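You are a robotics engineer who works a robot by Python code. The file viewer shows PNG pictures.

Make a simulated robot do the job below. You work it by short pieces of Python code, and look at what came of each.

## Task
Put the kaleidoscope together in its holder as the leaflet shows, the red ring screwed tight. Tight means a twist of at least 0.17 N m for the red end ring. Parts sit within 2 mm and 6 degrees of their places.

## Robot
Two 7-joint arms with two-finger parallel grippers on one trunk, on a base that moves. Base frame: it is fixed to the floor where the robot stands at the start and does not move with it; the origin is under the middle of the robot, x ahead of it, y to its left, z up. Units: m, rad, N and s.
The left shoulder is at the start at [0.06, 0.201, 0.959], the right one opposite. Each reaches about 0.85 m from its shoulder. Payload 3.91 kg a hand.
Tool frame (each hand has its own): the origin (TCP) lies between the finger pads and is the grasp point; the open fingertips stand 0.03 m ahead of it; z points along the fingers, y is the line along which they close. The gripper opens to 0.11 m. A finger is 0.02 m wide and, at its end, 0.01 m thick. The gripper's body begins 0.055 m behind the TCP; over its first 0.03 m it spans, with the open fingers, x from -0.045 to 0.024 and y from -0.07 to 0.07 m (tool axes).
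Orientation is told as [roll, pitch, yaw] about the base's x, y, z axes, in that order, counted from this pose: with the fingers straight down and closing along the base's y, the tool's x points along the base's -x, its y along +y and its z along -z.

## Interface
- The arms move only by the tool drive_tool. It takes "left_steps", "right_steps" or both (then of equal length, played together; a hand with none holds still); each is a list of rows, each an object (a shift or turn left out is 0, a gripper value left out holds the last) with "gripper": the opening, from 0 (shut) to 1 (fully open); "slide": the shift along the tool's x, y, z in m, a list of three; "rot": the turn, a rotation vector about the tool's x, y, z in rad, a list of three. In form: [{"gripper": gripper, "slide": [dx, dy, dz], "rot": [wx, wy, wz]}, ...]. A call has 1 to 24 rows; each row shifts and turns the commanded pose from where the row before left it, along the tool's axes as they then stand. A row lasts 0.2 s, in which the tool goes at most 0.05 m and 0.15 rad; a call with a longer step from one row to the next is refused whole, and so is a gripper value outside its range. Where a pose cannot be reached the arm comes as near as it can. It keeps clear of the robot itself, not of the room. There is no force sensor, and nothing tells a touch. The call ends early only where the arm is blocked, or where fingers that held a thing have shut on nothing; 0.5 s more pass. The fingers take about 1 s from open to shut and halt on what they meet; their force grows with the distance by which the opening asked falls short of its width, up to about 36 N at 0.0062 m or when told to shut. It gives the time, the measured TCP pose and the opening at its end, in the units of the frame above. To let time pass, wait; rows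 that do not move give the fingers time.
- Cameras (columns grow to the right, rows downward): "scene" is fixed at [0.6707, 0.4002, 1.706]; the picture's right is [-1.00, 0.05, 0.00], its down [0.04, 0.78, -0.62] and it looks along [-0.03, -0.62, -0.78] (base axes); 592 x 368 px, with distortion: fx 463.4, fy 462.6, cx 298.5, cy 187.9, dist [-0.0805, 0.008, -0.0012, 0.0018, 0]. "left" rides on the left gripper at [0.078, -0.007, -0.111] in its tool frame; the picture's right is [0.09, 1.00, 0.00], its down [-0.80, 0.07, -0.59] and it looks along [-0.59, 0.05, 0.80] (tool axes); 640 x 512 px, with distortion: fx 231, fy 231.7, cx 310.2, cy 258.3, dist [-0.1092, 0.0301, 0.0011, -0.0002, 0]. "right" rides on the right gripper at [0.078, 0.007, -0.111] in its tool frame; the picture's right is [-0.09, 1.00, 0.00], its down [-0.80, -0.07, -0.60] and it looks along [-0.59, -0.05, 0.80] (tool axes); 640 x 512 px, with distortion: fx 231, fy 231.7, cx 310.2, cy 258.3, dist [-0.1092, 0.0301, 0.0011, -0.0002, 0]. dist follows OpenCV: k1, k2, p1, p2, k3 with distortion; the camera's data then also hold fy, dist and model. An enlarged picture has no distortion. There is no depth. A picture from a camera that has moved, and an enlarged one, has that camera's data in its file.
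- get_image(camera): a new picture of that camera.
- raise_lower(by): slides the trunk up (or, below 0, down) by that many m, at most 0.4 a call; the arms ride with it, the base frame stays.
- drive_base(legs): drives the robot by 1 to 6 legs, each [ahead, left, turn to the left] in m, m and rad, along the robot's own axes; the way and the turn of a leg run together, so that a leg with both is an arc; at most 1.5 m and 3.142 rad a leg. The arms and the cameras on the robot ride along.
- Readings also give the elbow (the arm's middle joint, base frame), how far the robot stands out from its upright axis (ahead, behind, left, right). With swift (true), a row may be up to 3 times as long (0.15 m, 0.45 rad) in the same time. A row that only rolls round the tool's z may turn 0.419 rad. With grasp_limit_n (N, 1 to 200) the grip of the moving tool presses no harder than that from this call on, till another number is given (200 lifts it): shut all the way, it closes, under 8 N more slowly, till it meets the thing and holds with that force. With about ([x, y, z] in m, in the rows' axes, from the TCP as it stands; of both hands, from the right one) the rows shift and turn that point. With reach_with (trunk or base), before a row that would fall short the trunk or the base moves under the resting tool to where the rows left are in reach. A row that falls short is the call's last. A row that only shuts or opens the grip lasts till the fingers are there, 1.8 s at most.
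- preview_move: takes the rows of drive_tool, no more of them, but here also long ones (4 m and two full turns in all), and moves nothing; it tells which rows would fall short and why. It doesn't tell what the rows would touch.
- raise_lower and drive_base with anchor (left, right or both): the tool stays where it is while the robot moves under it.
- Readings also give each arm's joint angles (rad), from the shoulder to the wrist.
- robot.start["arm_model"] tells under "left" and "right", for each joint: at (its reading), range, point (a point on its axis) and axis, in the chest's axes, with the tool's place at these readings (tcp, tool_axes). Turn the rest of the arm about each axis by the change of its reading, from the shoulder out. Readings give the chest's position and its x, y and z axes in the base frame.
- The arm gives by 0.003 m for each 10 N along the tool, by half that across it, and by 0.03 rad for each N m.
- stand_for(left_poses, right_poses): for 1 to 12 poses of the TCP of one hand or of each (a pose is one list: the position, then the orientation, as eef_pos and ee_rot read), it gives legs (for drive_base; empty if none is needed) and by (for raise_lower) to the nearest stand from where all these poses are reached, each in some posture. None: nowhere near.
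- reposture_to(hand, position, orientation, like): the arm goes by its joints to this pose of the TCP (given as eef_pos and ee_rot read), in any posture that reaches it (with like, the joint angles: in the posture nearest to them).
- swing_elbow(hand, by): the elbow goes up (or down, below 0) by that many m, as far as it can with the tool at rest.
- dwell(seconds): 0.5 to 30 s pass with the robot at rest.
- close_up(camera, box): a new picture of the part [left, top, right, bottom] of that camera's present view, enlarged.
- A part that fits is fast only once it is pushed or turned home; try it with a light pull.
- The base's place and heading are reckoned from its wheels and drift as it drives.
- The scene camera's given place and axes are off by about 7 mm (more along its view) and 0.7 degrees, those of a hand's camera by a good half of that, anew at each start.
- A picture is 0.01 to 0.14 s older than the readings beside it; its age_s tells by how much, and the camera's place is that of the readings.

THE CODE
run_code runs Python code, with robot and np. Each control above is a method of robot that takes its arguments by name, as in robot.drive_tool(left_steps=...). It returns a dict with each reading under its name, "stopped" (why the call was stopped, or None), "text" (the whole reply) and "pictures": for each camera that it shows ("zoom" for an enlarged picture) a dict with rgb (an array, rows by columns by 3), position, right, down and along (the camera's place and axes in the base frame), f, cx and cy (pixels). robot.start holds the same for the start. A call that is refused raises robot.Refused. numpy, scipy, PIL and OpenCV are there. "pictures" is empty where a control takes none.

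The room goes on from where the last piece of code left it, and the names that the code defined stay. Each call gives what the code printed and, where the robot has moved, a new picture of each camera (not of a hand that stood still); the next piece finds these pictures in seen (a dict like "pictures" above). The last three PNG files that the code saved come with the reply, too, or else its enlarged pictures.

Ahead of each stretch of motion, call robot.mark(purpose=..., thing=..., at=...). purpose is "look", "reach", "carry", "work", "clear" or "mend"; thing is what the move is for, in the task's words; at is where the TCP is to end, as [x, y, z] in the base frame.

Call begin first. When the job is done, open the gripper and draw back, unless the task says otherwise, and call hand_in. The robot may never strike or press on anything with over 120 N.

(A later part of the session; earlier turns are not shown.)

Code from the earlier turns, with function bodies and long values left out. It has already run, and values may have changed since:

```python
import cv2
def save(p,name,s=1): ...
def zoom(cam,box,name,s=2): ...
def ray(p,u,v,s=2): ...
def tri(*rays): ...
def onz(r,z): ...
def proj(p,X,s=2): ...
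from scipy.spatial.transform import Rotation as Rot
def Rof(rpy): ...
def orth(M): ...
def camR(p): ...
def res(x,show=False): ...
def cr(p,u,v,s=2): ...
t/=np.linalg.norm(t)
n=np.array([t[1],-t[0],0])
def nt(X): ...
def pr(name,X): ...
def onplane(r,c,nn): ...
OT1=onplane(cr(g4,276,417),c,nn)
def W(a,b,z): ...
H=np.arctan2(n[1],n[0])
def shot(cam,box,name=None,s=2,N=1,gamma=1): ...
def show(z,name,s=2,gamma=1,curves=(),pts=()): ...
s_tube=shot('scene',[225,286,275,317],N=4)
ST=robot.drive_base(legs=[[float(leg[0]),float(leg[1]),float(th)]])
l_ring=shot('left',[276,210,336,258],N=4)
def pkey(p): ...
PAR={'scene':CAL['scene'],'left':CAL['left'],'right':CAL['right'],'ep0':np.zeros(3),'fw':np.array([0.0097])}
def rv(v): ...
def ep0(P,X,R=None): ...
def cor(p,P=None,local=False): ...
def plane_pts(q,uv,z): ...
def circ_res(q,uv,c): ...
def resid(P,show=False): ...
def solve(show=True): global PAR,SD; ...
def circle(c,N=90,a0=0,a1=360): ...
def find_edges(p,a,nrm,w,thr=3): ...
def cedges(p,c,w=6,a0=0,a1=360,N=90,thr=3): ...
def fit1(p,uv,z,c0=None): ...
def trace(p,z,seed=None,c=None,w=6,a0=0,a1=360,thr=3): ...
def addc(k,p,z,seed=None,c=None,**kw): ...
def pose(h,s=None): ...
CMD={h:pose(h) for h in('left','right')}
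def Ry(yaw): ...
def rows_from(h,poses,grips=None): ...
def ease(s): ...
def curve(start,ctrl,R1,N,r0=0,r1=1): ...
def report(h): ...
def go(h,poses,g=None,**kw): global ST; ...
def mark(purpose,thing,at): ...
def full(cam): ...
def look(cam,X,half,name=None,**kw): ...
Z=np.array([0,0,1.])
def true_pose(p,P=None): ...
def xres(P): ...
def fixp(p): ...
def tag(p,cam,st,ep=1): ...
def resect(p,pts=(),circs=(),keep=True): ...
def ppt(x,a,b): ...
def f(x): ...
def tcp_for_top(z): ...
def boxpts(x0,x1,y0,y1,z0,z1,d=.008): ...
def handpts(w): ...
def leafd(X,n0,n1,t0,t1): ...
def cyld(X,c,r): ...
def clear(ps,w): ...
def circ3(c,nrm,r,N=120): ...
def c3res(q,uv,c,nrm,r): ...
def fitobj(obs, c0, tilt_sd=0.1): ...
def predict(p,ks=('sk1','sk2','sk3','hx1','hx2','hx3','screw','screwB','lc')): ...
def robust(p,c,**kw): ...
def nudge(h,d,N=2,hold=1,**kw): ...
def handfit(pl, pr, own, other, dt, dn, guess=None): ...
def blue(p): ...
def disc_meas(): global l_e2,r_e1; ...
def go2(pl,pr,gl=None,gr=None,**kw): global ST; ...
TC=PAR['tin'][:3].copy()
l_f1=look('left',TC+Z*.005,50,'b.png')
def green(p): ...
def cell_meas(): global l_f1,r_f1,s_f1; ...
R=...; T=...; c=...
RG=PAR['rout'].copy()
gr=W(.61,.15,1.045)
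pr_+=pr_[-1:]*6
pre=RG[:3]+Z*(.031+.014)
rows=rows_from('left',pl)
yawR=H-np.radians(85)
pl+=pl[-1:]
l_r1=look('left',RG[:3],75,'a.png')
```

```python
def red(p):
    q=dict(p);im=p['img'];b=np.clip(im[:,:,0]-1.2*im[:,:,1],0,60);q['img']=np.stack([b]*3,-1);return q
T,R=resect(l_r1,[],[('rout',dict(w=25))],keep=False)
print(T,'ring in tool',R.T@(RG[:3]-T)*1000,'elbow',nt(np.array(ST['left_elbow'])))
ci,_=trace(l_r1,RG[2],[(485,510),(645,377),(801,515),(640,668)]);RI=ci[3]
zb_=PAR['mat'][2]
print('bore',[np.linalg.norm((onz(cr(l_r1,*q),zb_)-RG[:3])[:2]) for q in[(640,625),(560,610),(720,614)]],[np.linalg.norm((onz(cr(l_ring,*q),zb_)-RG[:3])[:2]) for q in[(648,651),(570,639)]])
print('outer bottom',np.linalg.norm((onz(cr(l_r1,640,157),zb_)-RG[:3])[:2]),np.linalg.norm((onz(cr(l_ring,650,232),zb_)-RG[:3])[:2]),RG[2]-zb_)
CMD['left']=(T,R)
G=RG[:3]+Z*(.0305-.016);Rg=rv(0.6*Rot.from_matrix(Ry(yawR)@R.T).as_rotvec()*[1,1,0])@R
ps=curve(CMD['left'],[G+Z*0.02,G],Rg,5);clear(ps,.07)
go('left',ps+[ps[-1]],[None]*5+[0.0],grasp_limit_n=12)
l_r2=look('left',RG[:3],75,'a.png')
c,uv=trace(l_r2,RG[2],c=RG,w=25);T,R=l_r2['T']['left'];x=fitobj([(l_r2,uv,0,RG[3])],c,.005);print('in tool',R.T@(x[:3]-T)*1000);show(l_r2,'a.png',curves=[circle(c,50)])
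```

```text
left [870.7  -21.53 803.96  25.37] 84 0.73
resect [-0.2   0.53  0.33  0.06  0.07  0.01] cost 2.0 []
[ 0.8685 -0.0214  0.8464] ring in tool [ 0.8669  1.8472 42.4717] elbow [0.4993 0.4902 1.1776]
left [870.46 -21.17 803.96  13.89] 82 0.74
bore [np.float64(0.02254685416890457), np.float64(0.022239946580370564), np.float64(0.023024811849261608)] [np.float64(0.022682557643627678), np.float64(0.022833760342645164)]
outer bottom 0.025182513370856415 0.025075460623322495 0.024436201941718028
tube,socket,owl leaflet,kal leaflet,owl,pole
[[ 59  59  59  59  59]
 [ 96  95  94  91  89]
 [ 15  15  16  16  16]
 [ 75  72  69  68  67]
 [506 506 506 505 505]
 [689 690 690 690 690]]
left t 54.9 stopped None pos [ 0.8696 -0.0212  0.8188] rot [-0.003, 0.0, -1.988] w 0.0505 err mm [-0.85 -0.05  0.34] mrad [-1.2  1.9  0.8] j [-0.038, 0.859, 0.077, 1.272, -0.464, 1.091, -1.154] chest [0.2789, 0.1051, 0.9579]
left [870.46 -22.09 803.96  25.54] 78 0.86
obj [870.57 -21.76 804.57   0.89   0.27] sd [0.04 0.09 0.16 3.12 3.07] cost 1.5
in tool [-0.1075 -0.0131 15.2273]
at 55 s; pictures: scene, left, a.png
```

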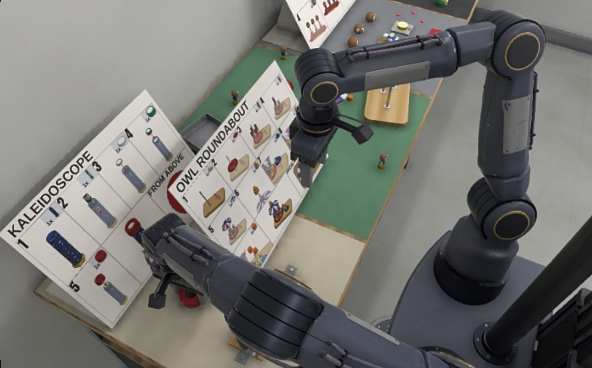

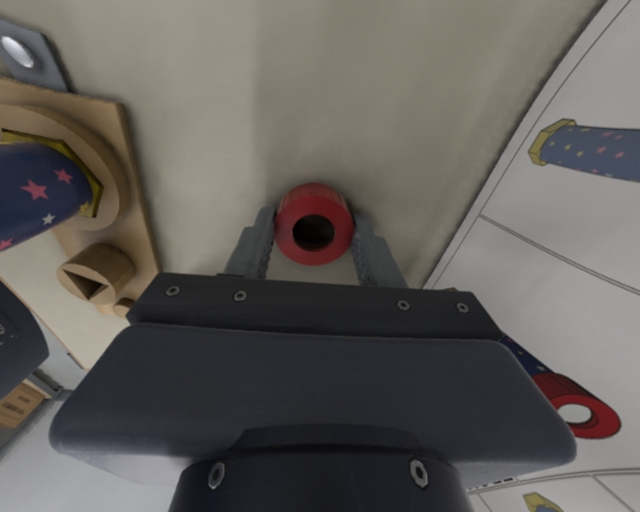

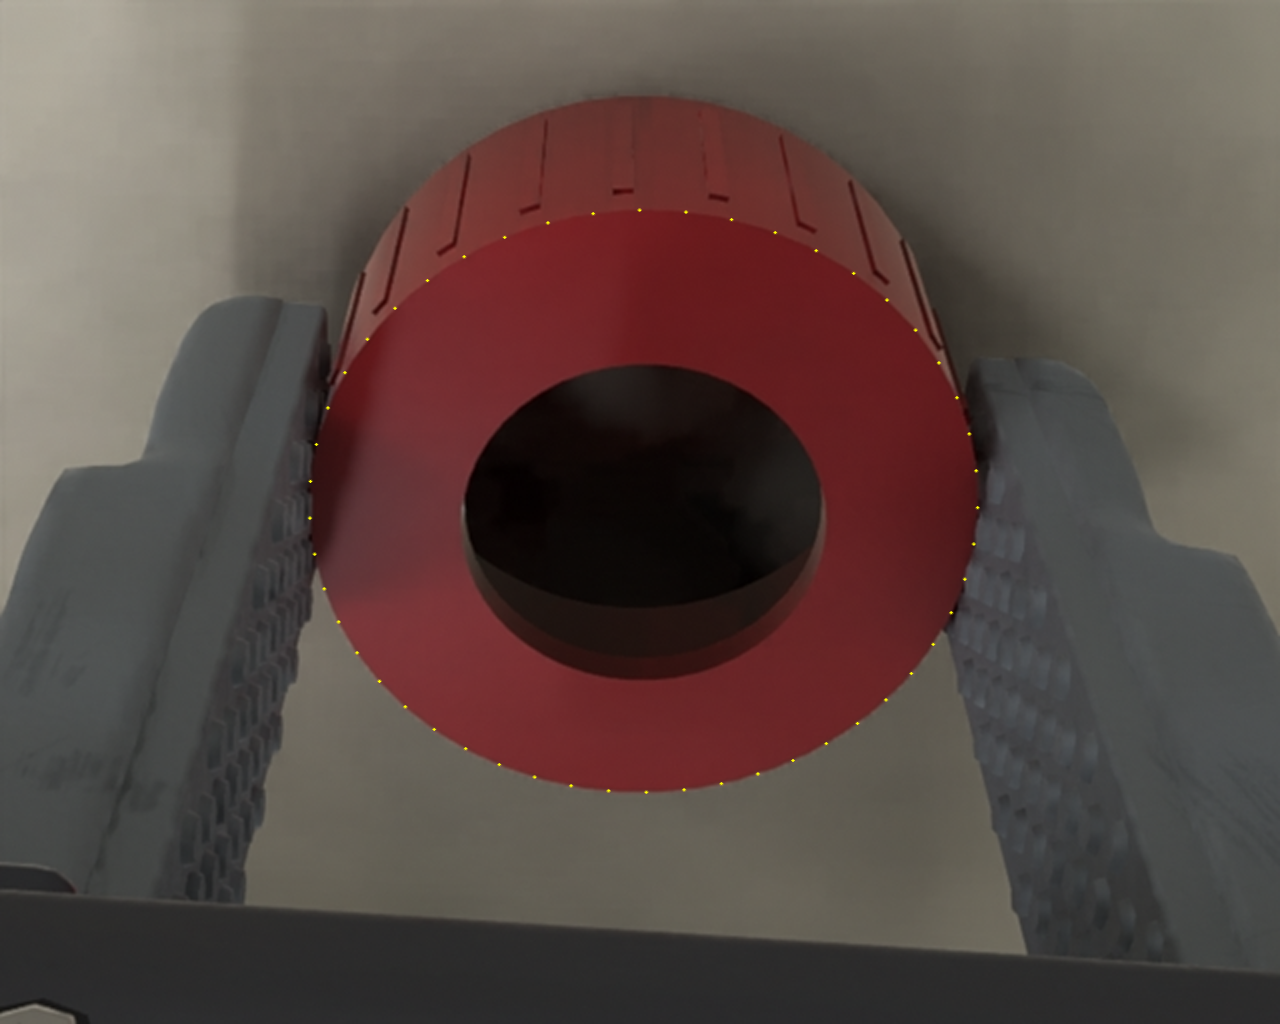

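```python
dt=R.T@(x[:3]-T);dn=R.T@Z;print(dn)
T0,R0_=CMD['left'];dyaw=np.radians(85+128)
g=TC+Z*(.012+.024+dt[2])
a=T0+t*.012;a[2]=1.04
N=22
base=curve(CMD['left'],[T0+Z*.09,a,a+Z*.02,g+Z*.06,g+Z*.03,g],R0_,N)
k=np.clip((np.arange(1,N+1)-7)/(N-7.),0,1);k=np.array([ease(v) for v in k])
tilt=Rot.from_matrix(Ry(yawR)@R0_.T).as_rotvec()
ps=[(b[0],rv([0,0,dyaw*kk])@rv(tilt*kk)@R0_) for b,kk in zip(base,k)];ps+=ps[-1:]*2;clear(ps,.051)
rows=rows_from('left',ps);print(max(np.linalg.norm(r['rot']) for r in rows))
print([ (round(float(np.linalg.norm((p[0]-TC)[:2])),3),round(float(p[0][2]-.040-TC[2]-.01),3)) for p in ps])
print(robot.preview_move(left_steps=rows)['text'])
```

```text
[ 0.     -0.0016 -1.    ]
tube,socket,owl leaflet,kal leaflet,owl,pole
[[ 59  59  60  59  59  60  65  73  87  93  95  98  98  87  73  66  63  57
   48  38  29  22  22  22]
 [ 93 101 107 112 117 123 132 143 156 169 181 192 200 204 204 201 196 188
  179 168 158 150 150 150]
 [ 16  16  16  17  19  20  22  26  32  41  52  63  74  86  96 109 123 130
  139 146 138 129 129 129]
 [ 77  80  84  91  99 108 118 129 142 158 179 204 234 252 263 273 284 294
  300 301 299 297 297 297]
 [505 507 509 511 515 520 525 528 527 528 532 539 538 538 542 528 522 517
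  509 505 506 506 506 506]
 [690 690 691 691 692 692 694 694 695 687 683 683 686 682 685 669 661 661
  656 653 655 659 659 659]]
0.3283284173266728
[(0.161, -0.166), (0.161, -0.156), (0.161, -0.144), (0.161, -0.129), (0.16, -0.113), (0.16, -0.095), (0.159, -0.076), (0.157, -0.056), (0.155, -0.035), (0.15, -0.014), (0.141, 0.006), (0.129, 0.023), (0.112, 0.037), (0.092, 0.044), (0.072, 0.047), (0.053, 0.046), (0.036, 0.043), (0.02, 0.037), (0.009, 0.028), (0.002, 0.018), (0.0, 0.008), (0.0, 0.001), (0.0, 0.001), (0.0, 0.001)]
every row is in reach
at 55 s; pictures: scene
```

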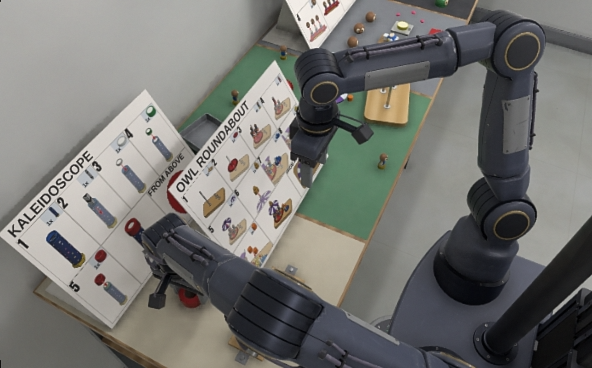

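```python
ps=[(p[0]+Z*.002*min(1,i/10),p[1]) for i,p in enumerate(ps)]
mark('carry','red ring',TC+Z*.039)
go('left',ps,swift=True)
l_g1=look('left',TC+Z*.02,80,'a.png');r_g1=look('right',TC+Z*.015,60,'b.png');s_g1=look('scene',TC+Z*.02,35,'c.png')
```

```text
left t 59.8 stopped None pos [0.7363 0.0675 0.9954] rot [-0.002, 0.008, 1.727] w 0.0505 err mm [1.1  1.78 0.78] mrad [-7.6 -3.2 -5.2] j [-0.674, 0.248, -0.506, 1.695, -0.232, 1.292, 2.487] chest [0.2783, 0.1055, 0.9579]
at 60 s; pictures: scene, left, a.png, b.png, c.png
```

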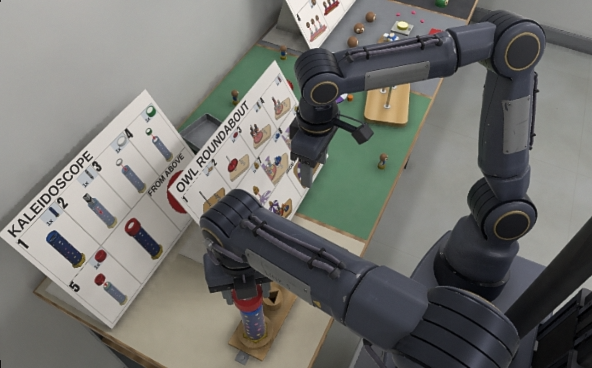

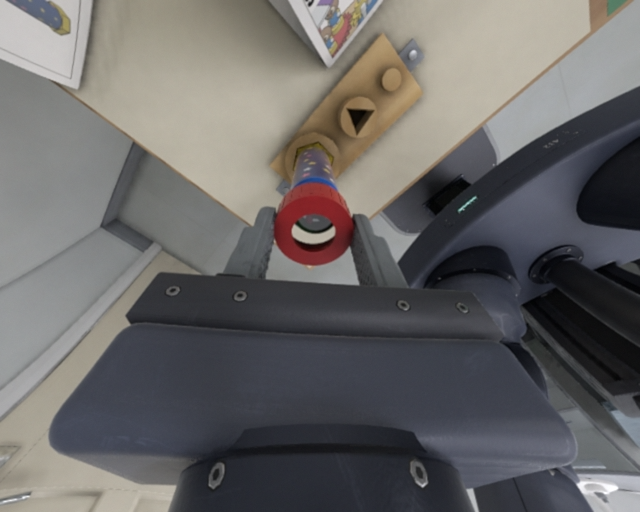

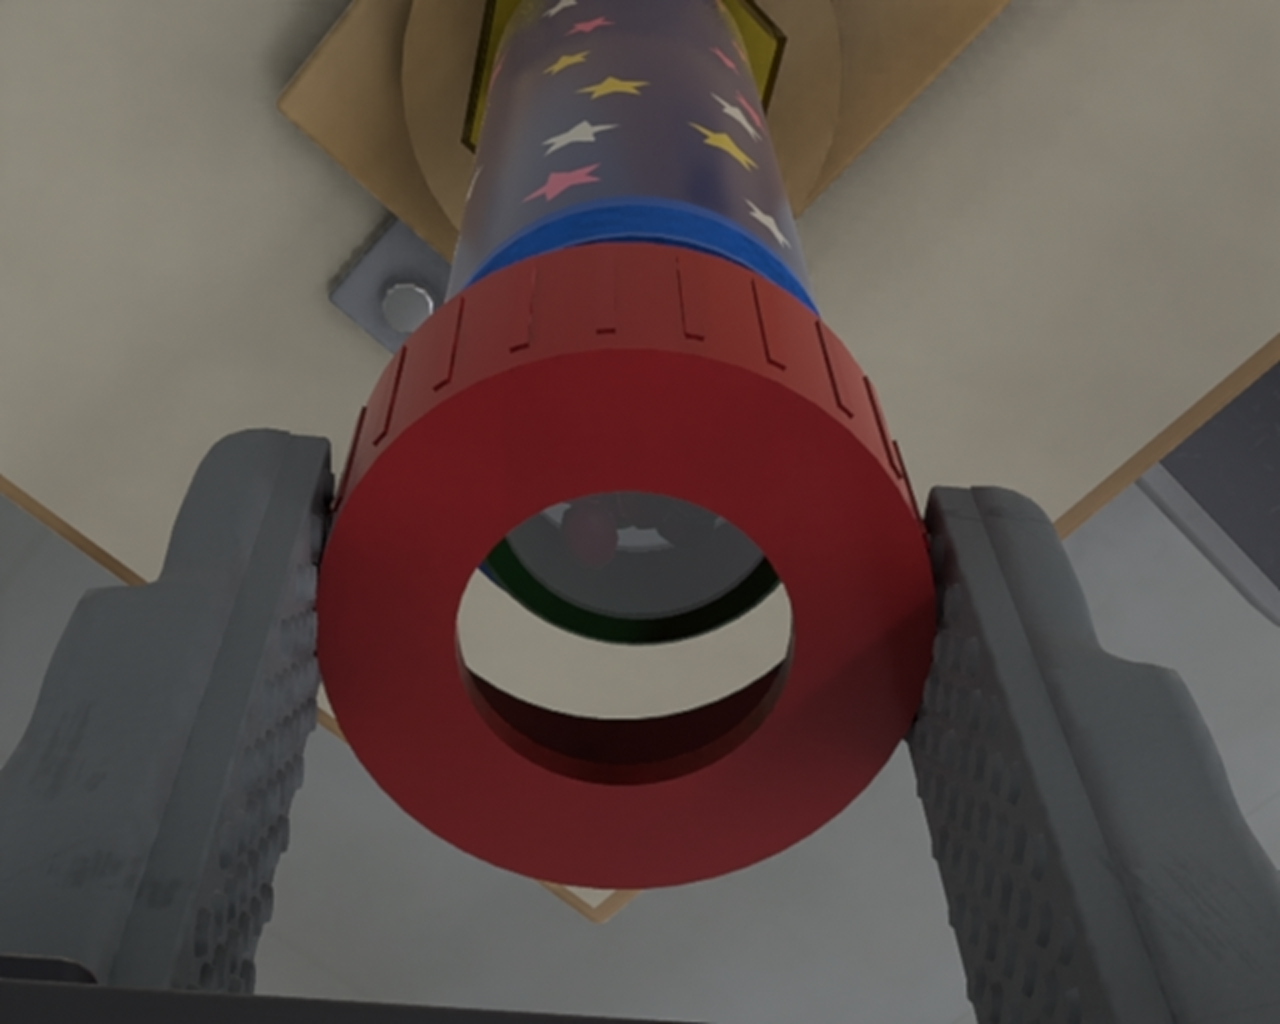

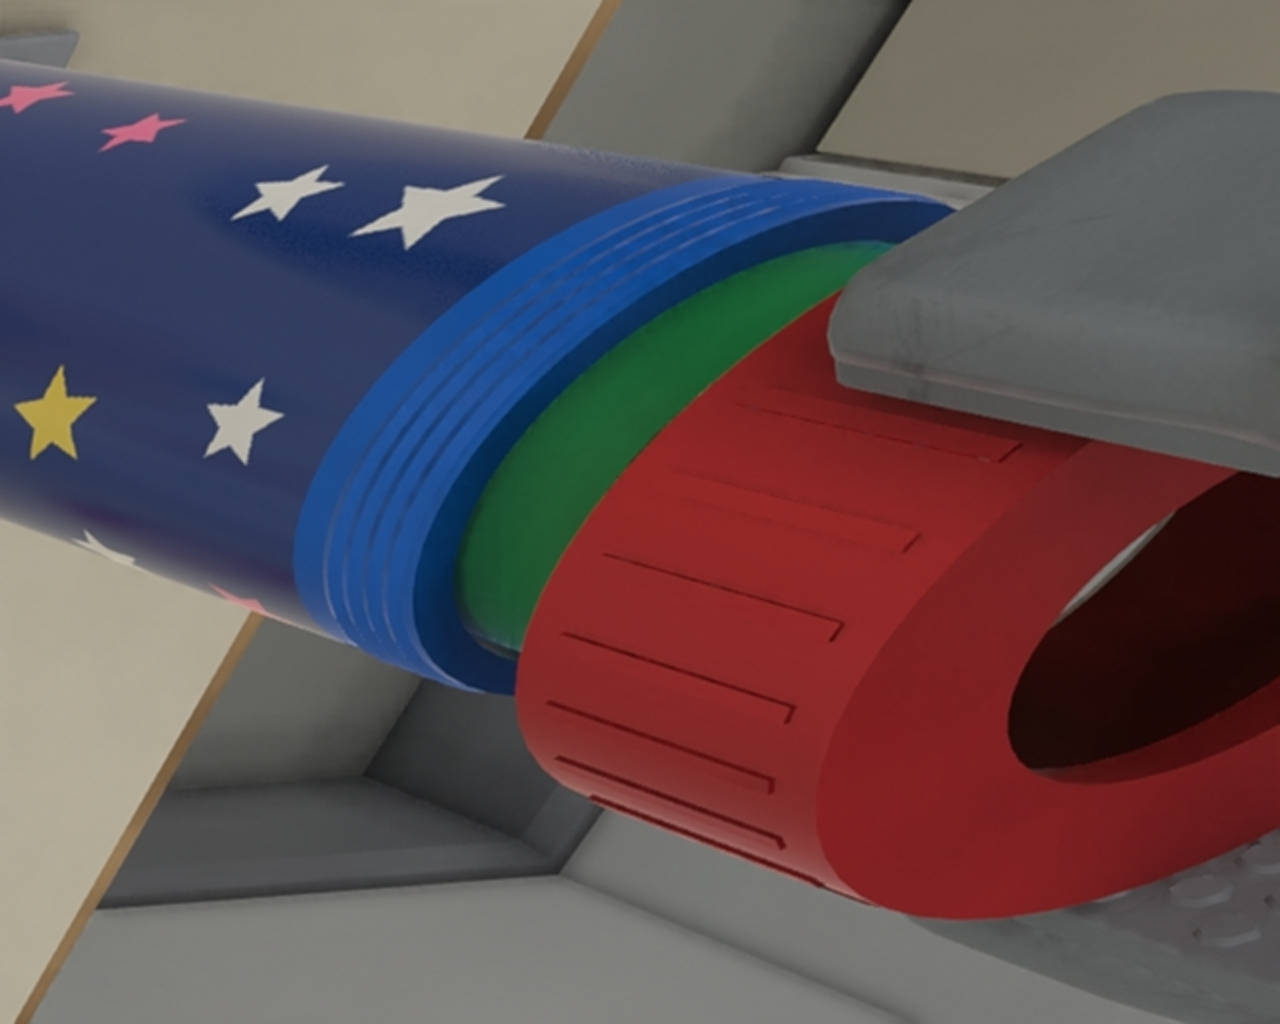

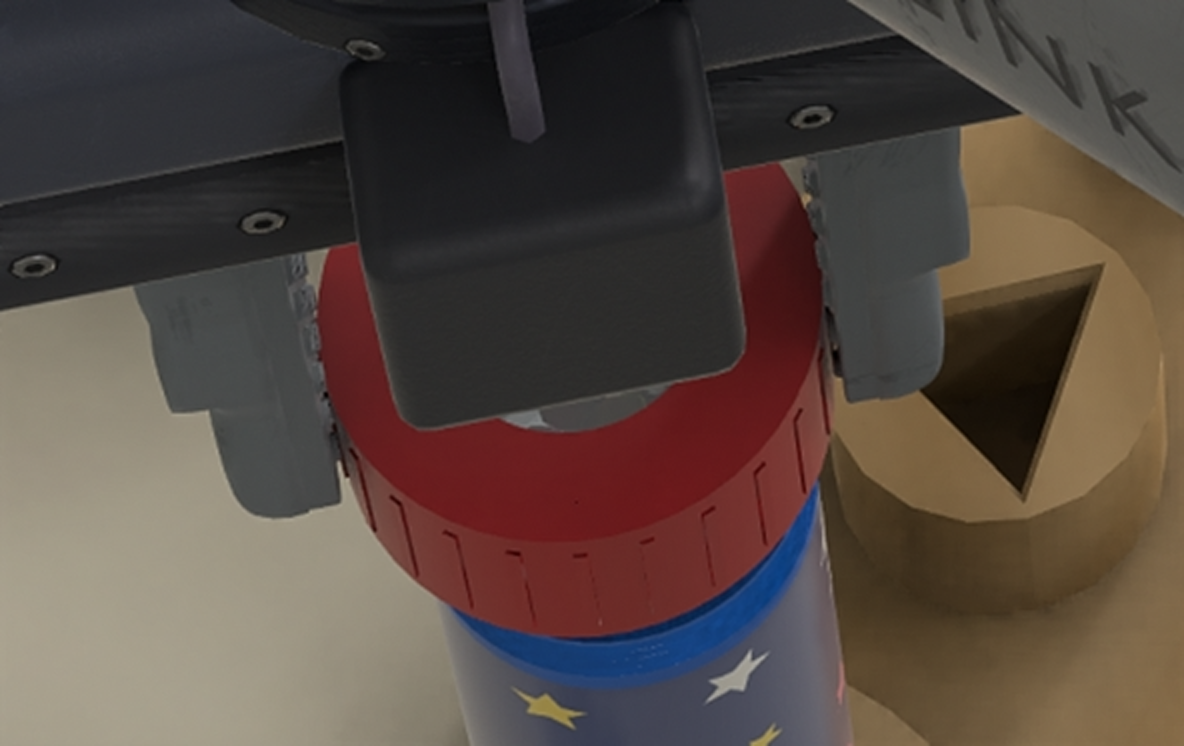

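```python
r_g0=shot('right',[350,90,640,260],'c.png',N=2);predict(r_g0)
resect(blue(r_g1),[],[('tin',dict(a0=135,a1=280,w=20))],keep=False)
for d in(.011,.012,.013): print(d,(fit1(r_g1,[(294,555),(330,430),(440,312),(560,231),(700,184)],TC[2]-d)-np.r_[TC,0])*1000,(fit1(s_tube,[(345,600),(420,657),(590,697),(740,640),(830,550)],TC[2]-d)-np.r_[TC,0])*1000)
def ring_fit(views,c):
    for w in(22,8,4):
        obs=[]
        for p,d,a0,a1 in views:
            cc=np.r_[c[:3]-Z*d,RG[3]];uv=cedges(p,cc,w,a0,a1,N=60)
            if len(uv)<8: continue
            c1=fit1(p,uv,cc[2],cc);e=circ_res(cor(p),uv,c1);obs.append((p,uv[abs(e)<1.5],d,RG[3]))
        c=fitobj(obs,c,.01)
    print('ring n,t,z',nt(c[:3]-TC)*1000);return c
T,R=l_g1['T']['left']
x=ring_fit([(red(r_g1),.024,200,300),(r_g1,0,215,330),(red(s_g1),.024,50,150),(s_g1,0,20,170)],T+R@dt)
cv=[circle(PAR['tin'],60),circle(np.r_[x[:3],RG[3]],60),circle(np.r_[x[:3]-Z*.024,RG[3]],60)]
show(r_g1,'a.png',curves=cv);show(s_g1,'b.png',curves=cv);print(nt(T+R@dt-TC)*1000,R@dn)
```

```text
{'sk1': (462.0, 369.0), 'sk2': (355.0, 398.0), 'sk3': (399.0, 474.0), 'hx1': (647.0, 286.0), 'hx2': (706.0, 329.0), 'hx3': (551.0, 344.0), 'screw': (114.0, 421.0), 'screwB': (755.0, 361.0), 'lc': (293.0, 564.0)}
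right [735.52  66.1  941.39  17.87] 85 0.55
resect [-0.17 -0.23 -0.12 -0.04  0.37  0.03] cost 2.3 []
0.011 [ -1.9115  -1.7907 -11.      19.9604] [  1.1603  -1.2895 -11.      22.4516]
0.012 [ -1.0539  -0.9527 -12.      20.0521] [  1.2428  -1.7304 -12.      22.4806]
0.013 [ -0.1963  -0.1147 -13.      20.1437] [  1.3252  -2.1712 -13.      22.5097]
obj [736.16  66.57 979.81  -6.85  -8.  ] sd [0.03 0.01 0.02 0.98 1.71] cost 158.3
obj [736.22  66.54 979.81  -6.11  -6.21] sd [0.03 0.02 0.02 0.99 1.75] cost 37.5
obj [736.23  66.55 979.8   -6.13  -6.22] sd [0.03 0.02 0.02 1.01 1.75] cost 39.8
ring n,t,z [ 0.5018  1.2205 38.4111]
[-0.0025  2.0798 39.096 ] [-0.0016  0.0071  1.    ]
at 60 s; pictures: c.png, a.png, b.png
```

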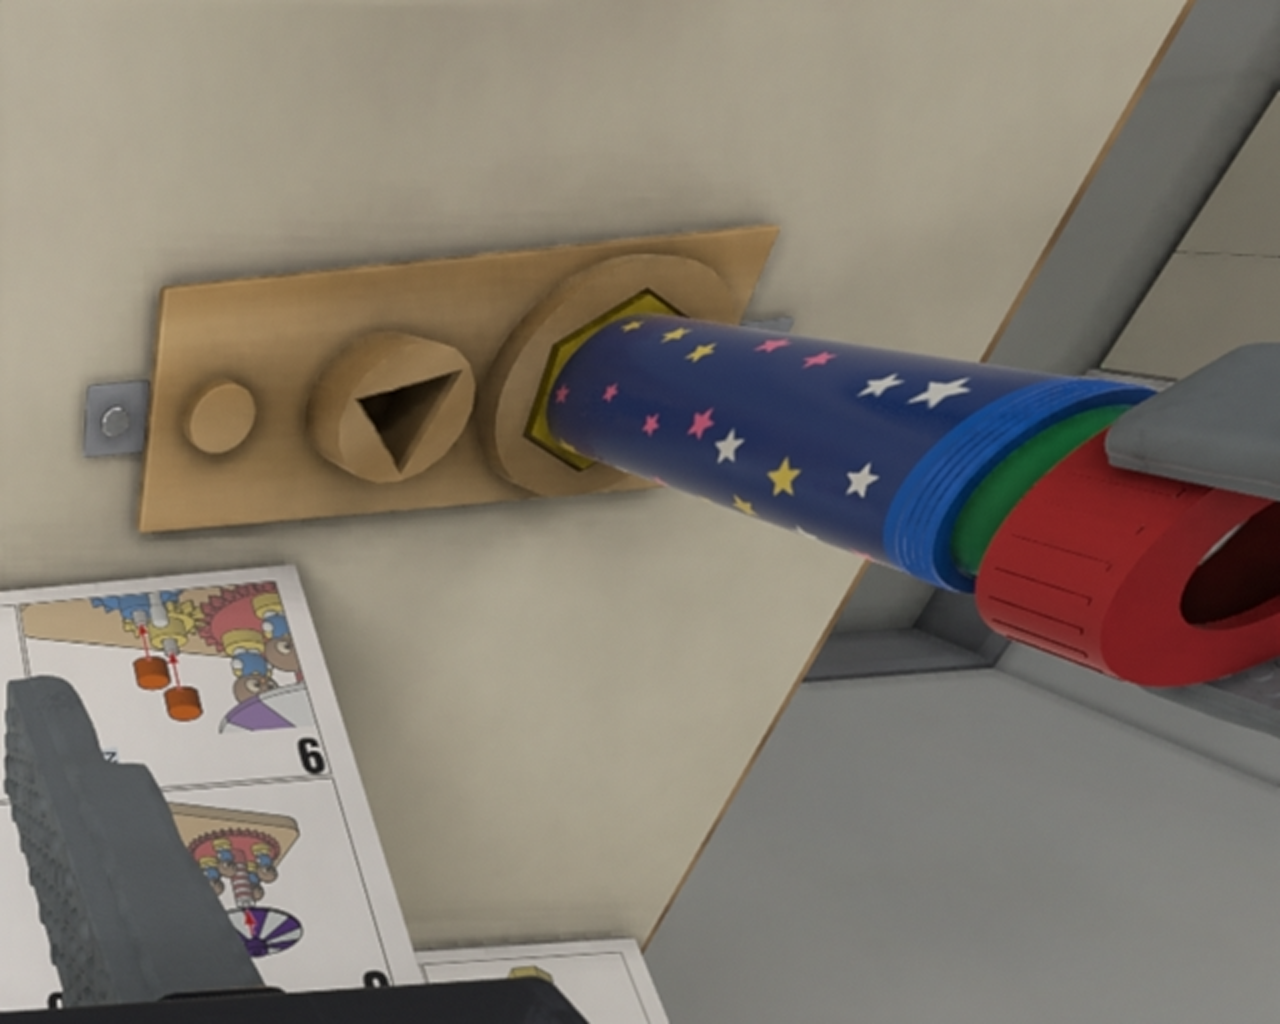

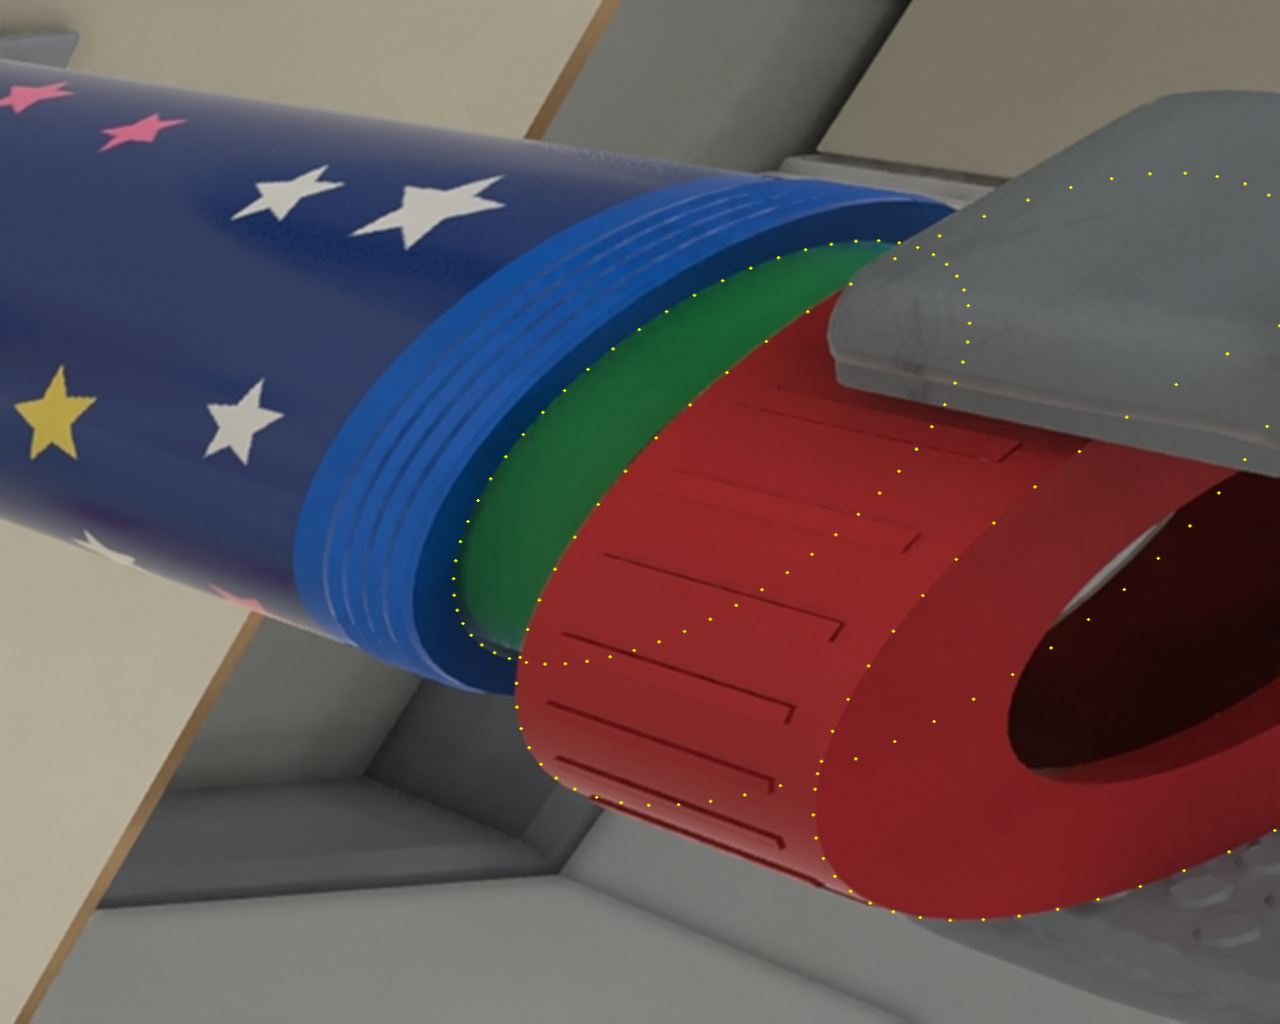

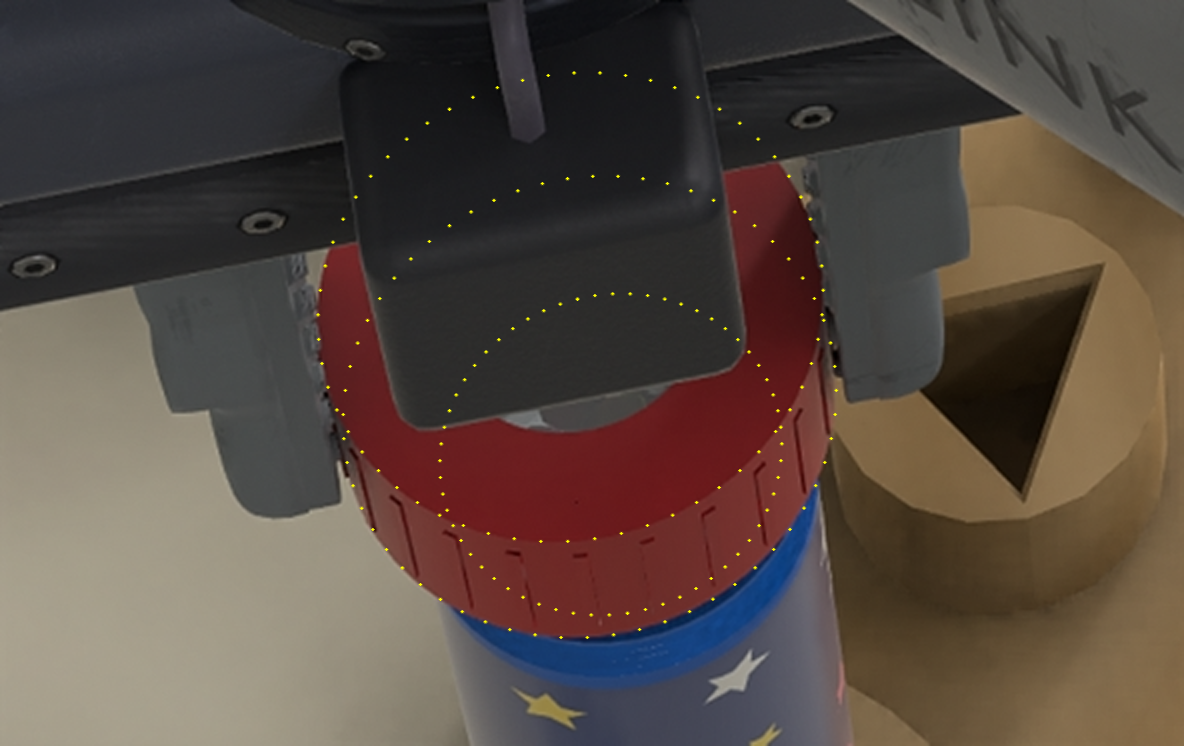

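```python
resect(r_g0,[('sk1',463,370),('sk2',356,400),('sk3',401,474),('hx1',648,287),('hx3',552,345),('screw',116,421),('lc',294,565)],keep=False)
e0=PAR[pkey(r_g1)].copy()
resect(blue(r_g1),[('st1',428,212),('st2',287,194)],[('tin',dict(a0=135,a1=280,w=20))],keep=False)
RCAM=cor(r_g1)
def fixright(p):
    # the right hand rests: keep its solved pose
    T,R=p['T']['right'];T1,R1_=true_pose(r_g1);PAR[pkey(p)]=np.r_[T1-T,Rot.from_matrix(R1_@R.T).as_rotvec()];return p
def star(p,X):
    q=proj(cor(p),X,1)[0];im=p['img'];u,v=int(q[0]),int(q[1]);h=im.shape[0]
    m=(im.min(2)>110).astype('uint8');nl,lab,stt,cen=cv2.connectedComponentsWithStats(m);i=np.argmin(np.linalg.norm(cen[1:]-q,axis=1))+1
    return ((cen[i]-q)*2).round(1)
def ring_meas(rv_=((200,300),(215,330)),sv=((50,150),(20,170))):
    global r_h,s_h,l_h
    r_h=fixright(shot('right',[520,120,640,216],N=3));s_h=look('scene',TC+Z*.02,35);l_h=shot('left',[225,135,405,279],N=2)
    T,R=l_h['T']['left'];views=[(red(r_h),.024,*rv_[0]),(r_h,0,*rv_[1])]
    if sv: views+=[(red(s_h),.024,*sv[0]),(s_h,0,*sv[1])]
    x=ring_fit(views,T+R@dt);print('star',star(r_h,PAR['st1']),'by readings',nt(T+R@dt-TC)*1000)
    cv=[circle(np.r_[x[:3],RG[3]],60),circle(np.r_[x[:3]-Z*.024,RG[3]],60)]
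    show(r_h,'a.png',curves=cv);show(s_h,'b.png',curves=cv);show(l_h,'c.png');return x
print(star(r_g1,PAR['st1']))
nudge('left',-0.0004*n-0.0009*t-Z*.0125,N=3,hold=0)
x=ring_meas()
if np.linalg.norm((x[:3]-TC)[:2])<.001:
    d=TC-x[:3];nudge('left',np.r_[d[:2]*.6,d[2]+.024-.0045],N=3,hold=0);x=ring_meas()
```

```text
resect [-0.33 -0.19 -0.05 -0.22  0.26  0.31] cost 2.6 [ 0.1 -0.4 -0.2 -0.9 -0.4  0.5 -0.1  0.3  0.4 -0.1 -0.4  0.6  0.3 -0.2]
right [734.97  65.81 941.39  17.86] 85 0.56
resect [-0.38 -0.46  0.16  0.5   1.43 -0.28] cost 9.9 [ 0.2 -2.2 -0.7 -0.2]
[ 3.9 -0.6]
left t 60.8 stopped None pos [0.7339 0.0662 0.9829] rot [-0.001, 0.007, 1.725] w 0.0505 err mm [-0.52  1.08  0.78] mrad [-6.8 -2.1 -7.2] j [-0.667, 0.258, -0.506, 1.726, -0.23, 1.25, 2.487] chest [0.2784, 0.1054, 0.9579]
obj [734.74  65.63 966.98  -5.84  -6.38] sd [0.03 0.02 0.02 1.03 1.83] cost 51.3
obj [734.75  65.63 966.97  -5.93  -6.02] sd [0.03 0.02 0.02 1.04 1.85] cost 51.2
obj [734.77  65.63 966.96  -6.    -6.02] sd [0.03 0.02 0.03 1.06 1.86] cost 54.1
ring n,t,z [-0.3391 -0.2837 25.5756]
star [ 3.7 -1.2] by readings [-0.2448 -0.8082 26.1514]
left t 61.5 stopped None pos [0.7358 0.0676 0.9768] rot [-0.001, 0.007, 1.725] w 0.0505 err mm [1.12 2.43 0.76] mrad [-6.8 -2.1 -7.2] j [-0.658, 0.264, -0.508, 1.737, -0.229, 1.232, 2.482] chest [0.2783, 0.1054, 0.9579]
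obj [735.56  66.09 961.47  -3.81  -2.63] sd [0.03 0.02 0.03 1.04 1.89] cost 46.5
obj [735.57  66.09 961.46  -4.11  -3.03] sd [0.03 0.02 0.03 1.06 1.89] cost 45.4
obj [735.58  66.09 961.45  -4.21  -3.11] sd [0.03 0.02 0.03 1.07 1.9 ] cost 48.3
ring n,t,z [ 0.1532  0.5137 20.0662]
star [7.5 1.2] by readings [-0.0895  0.3699 20.5354]
at 62 s; pictures: scene, left, a.png, b.png, c.png
```

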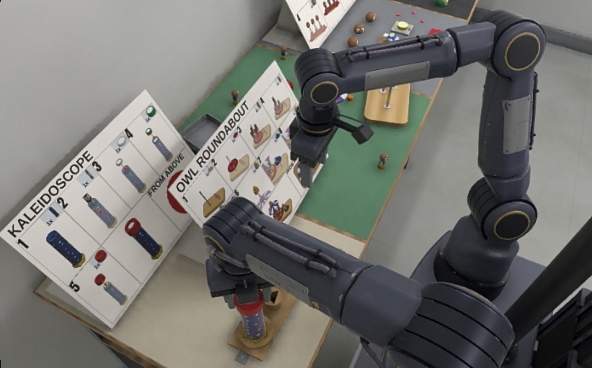

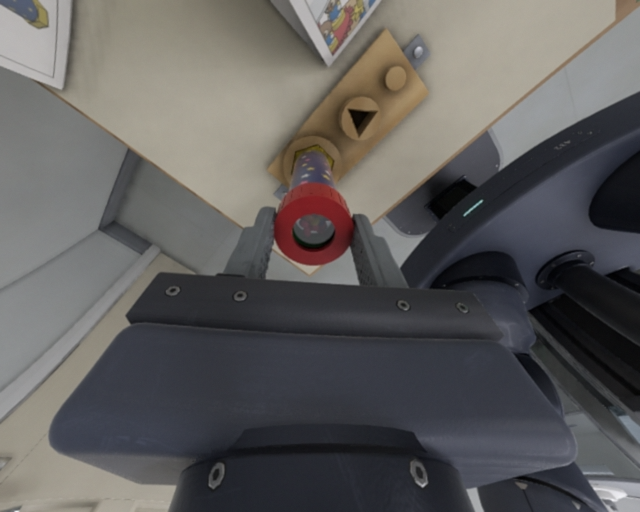

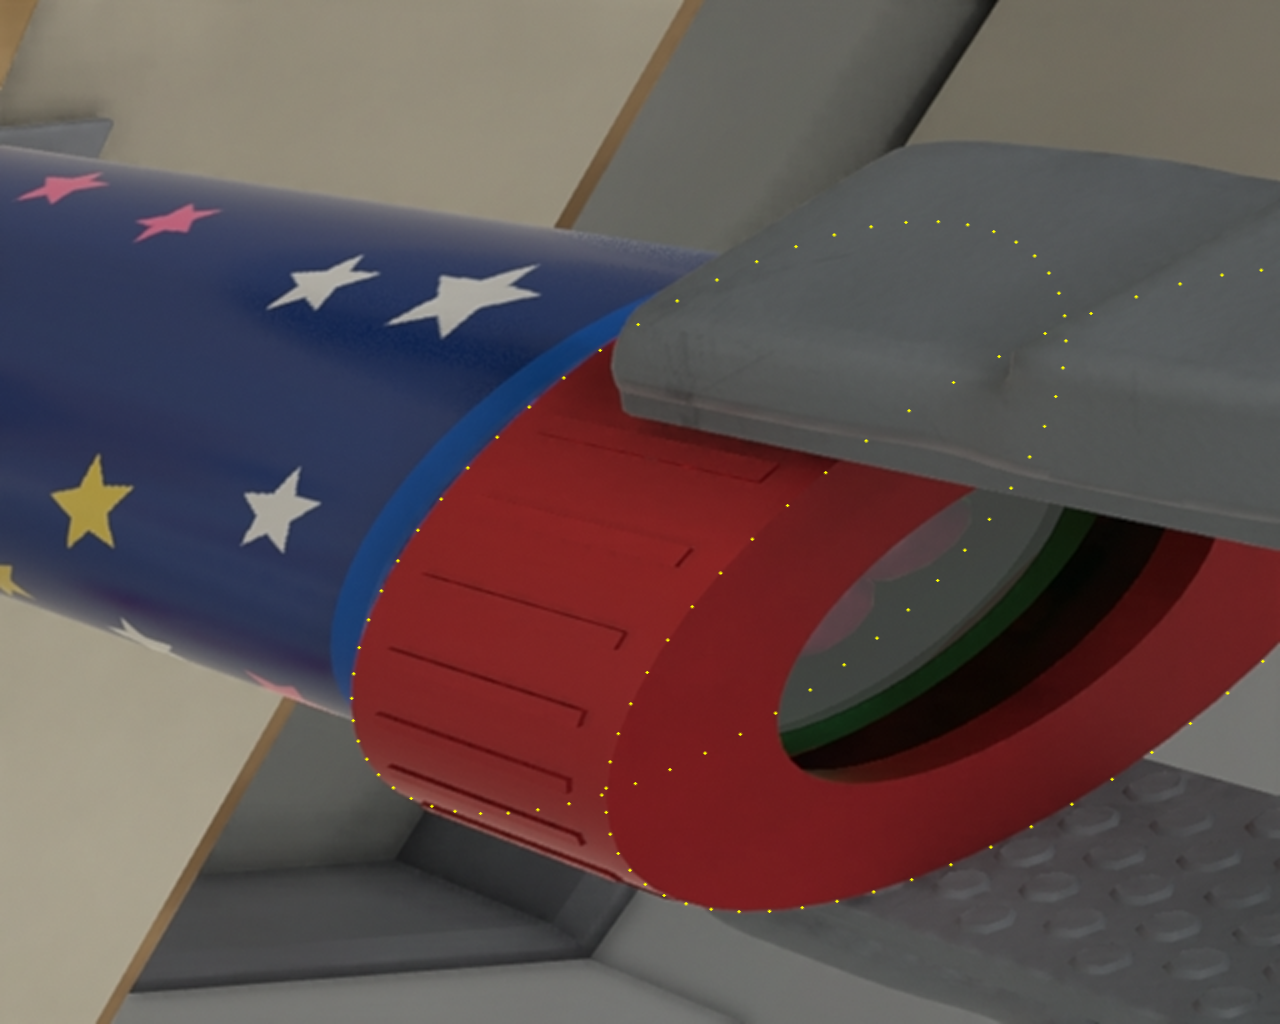

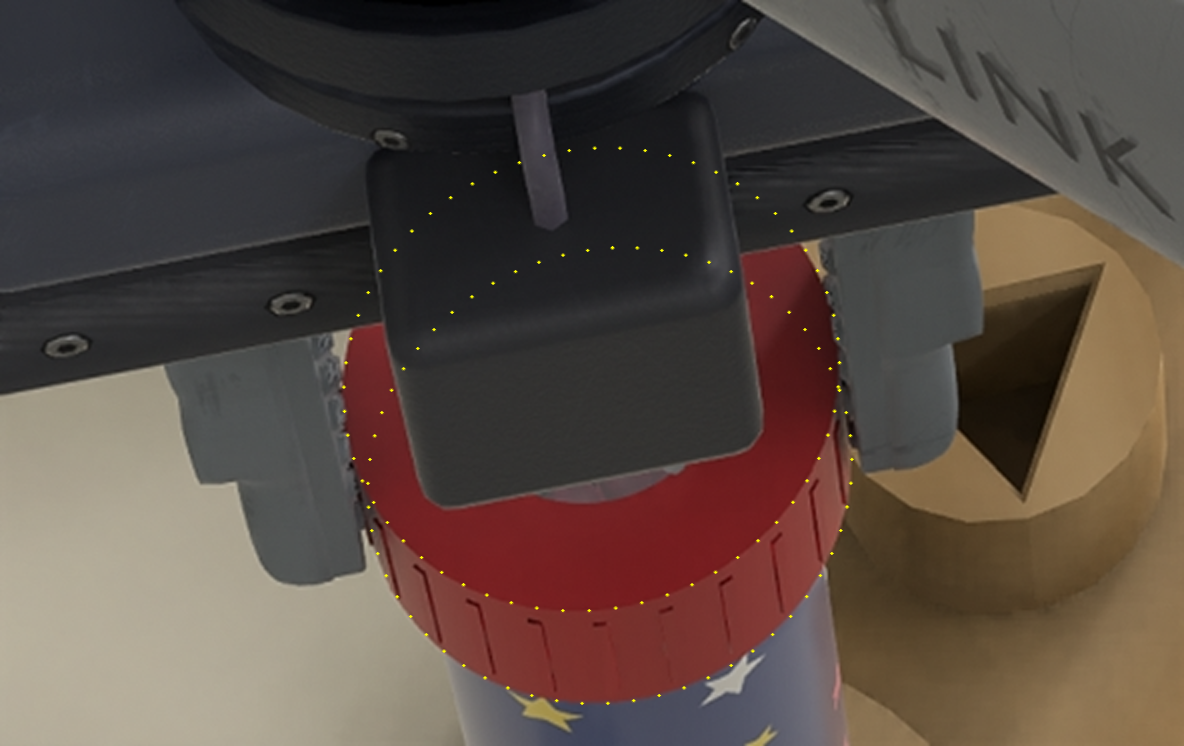

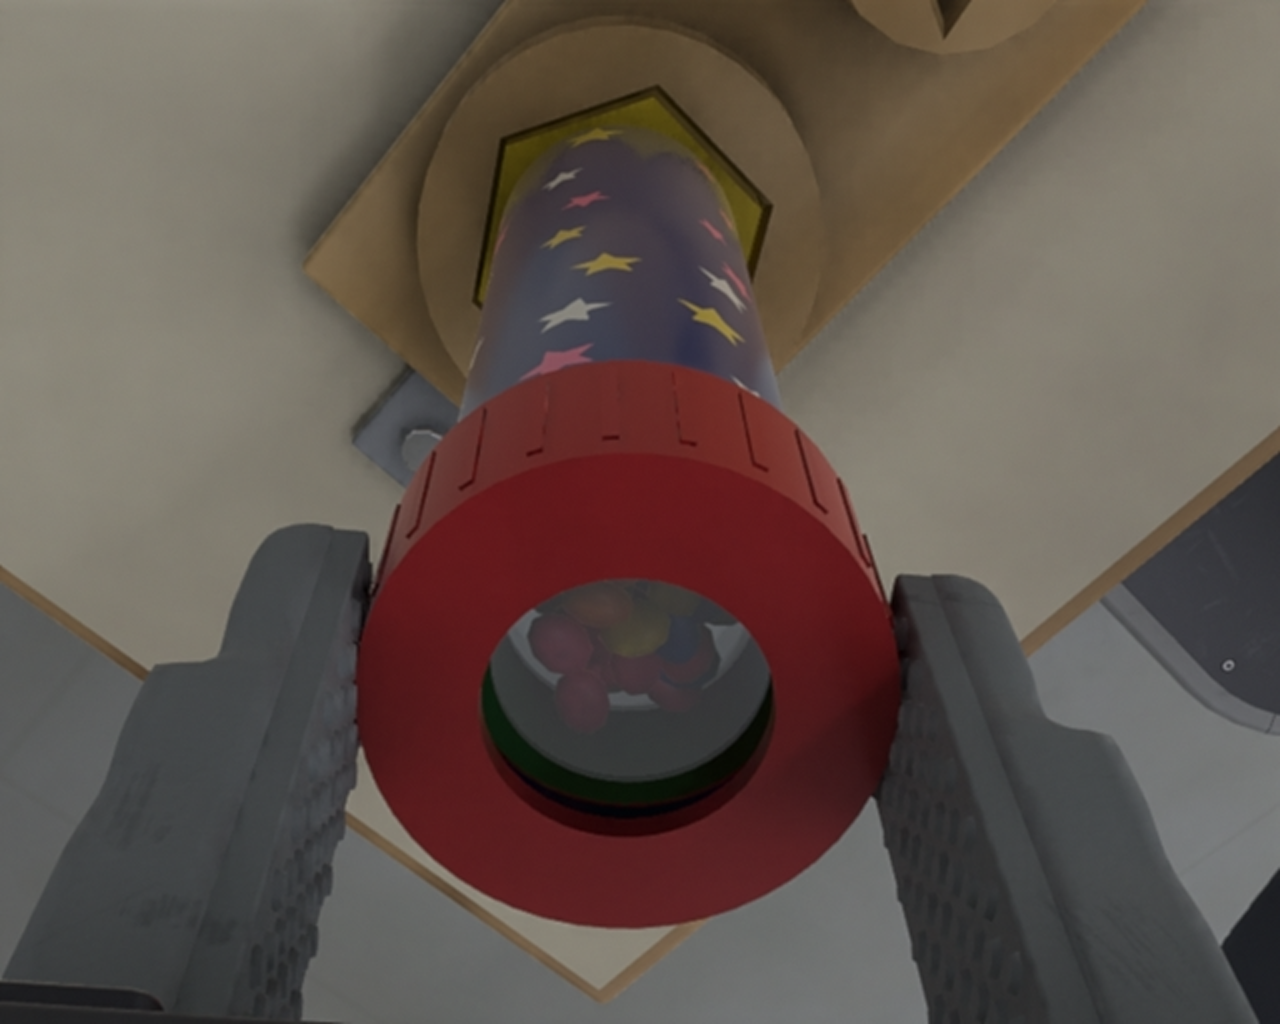

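```python
TURN=0;LOG=[(0,x[2]-TC[2],CMD['left'][0][2])]
def screw(ang,dz,N,dxy=np.zeros(3),g=None,**kw):
    T0,R0=CMD['left'];ps=[]
    for i in range(1,N+1):
        s=0.6*i/N+0.4*ease(i/N);ps.append((T0+dxy*s-Z*dz*s,R0@rv([0,0,ang*s])))
    big=max(np.linalg.norm(r['rot']) for r in rows_from('left',ps))>0.149 and (dz!=0 or np.any(dxy))
    if big: kw['swift']=True
    return go('left',ps,g,**kw)
mark('work','red ring',TC+Z*.028)
screw(np.pi/2,.002,7,dxy=-0.0003*t,grasp_limit_n=9);TURN+=np.pi/2
x=ring_meas(((165,235),(165,235)),None);LOG.append((TURN,x[2]-TC[2],CMD['left'][0][2]));print(np.array(LOG))
```

```text
left t 63.3 stopped None pos [0.7352 0.067  0.9766] rot [-0.004, -0.004, 0.161] w 0.0505 err mm [0.67 2.09 2.56] mrad [-3.3 -4.6 -0.4] j [-0.475, 0.248, -0.279, 1.738, -0.291, 1.244, 0.979] chest [0.2784, 0.1051, 0.9592]
obj [735.11  65.54 960.86  -1.04  -0.58] sd [1.42 1.44 1.82 6.71 6.55] cost 2.5
obj [735.06  65.49 960.93  -1.22  -0.77] sd [1.46 1.48 1.87 7.01 6.82] cost 2.2
obj [735.07  65.5  960.91  -1.3   -0.76] sd [1.46 1.48 1.87 7.01 6.81] cost 2.2
ring n,t,z [-0.0108 -0.2573 19.5235]
star [14.  -6.9] by readings [-0.0374  0.4114 20.1006]
[[0.     0.0201 0.976 ]
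 [1.5708 0.0195 0.974 ]]
at 63 s; pictures: scene, left, a.png, b.png, c.png
```

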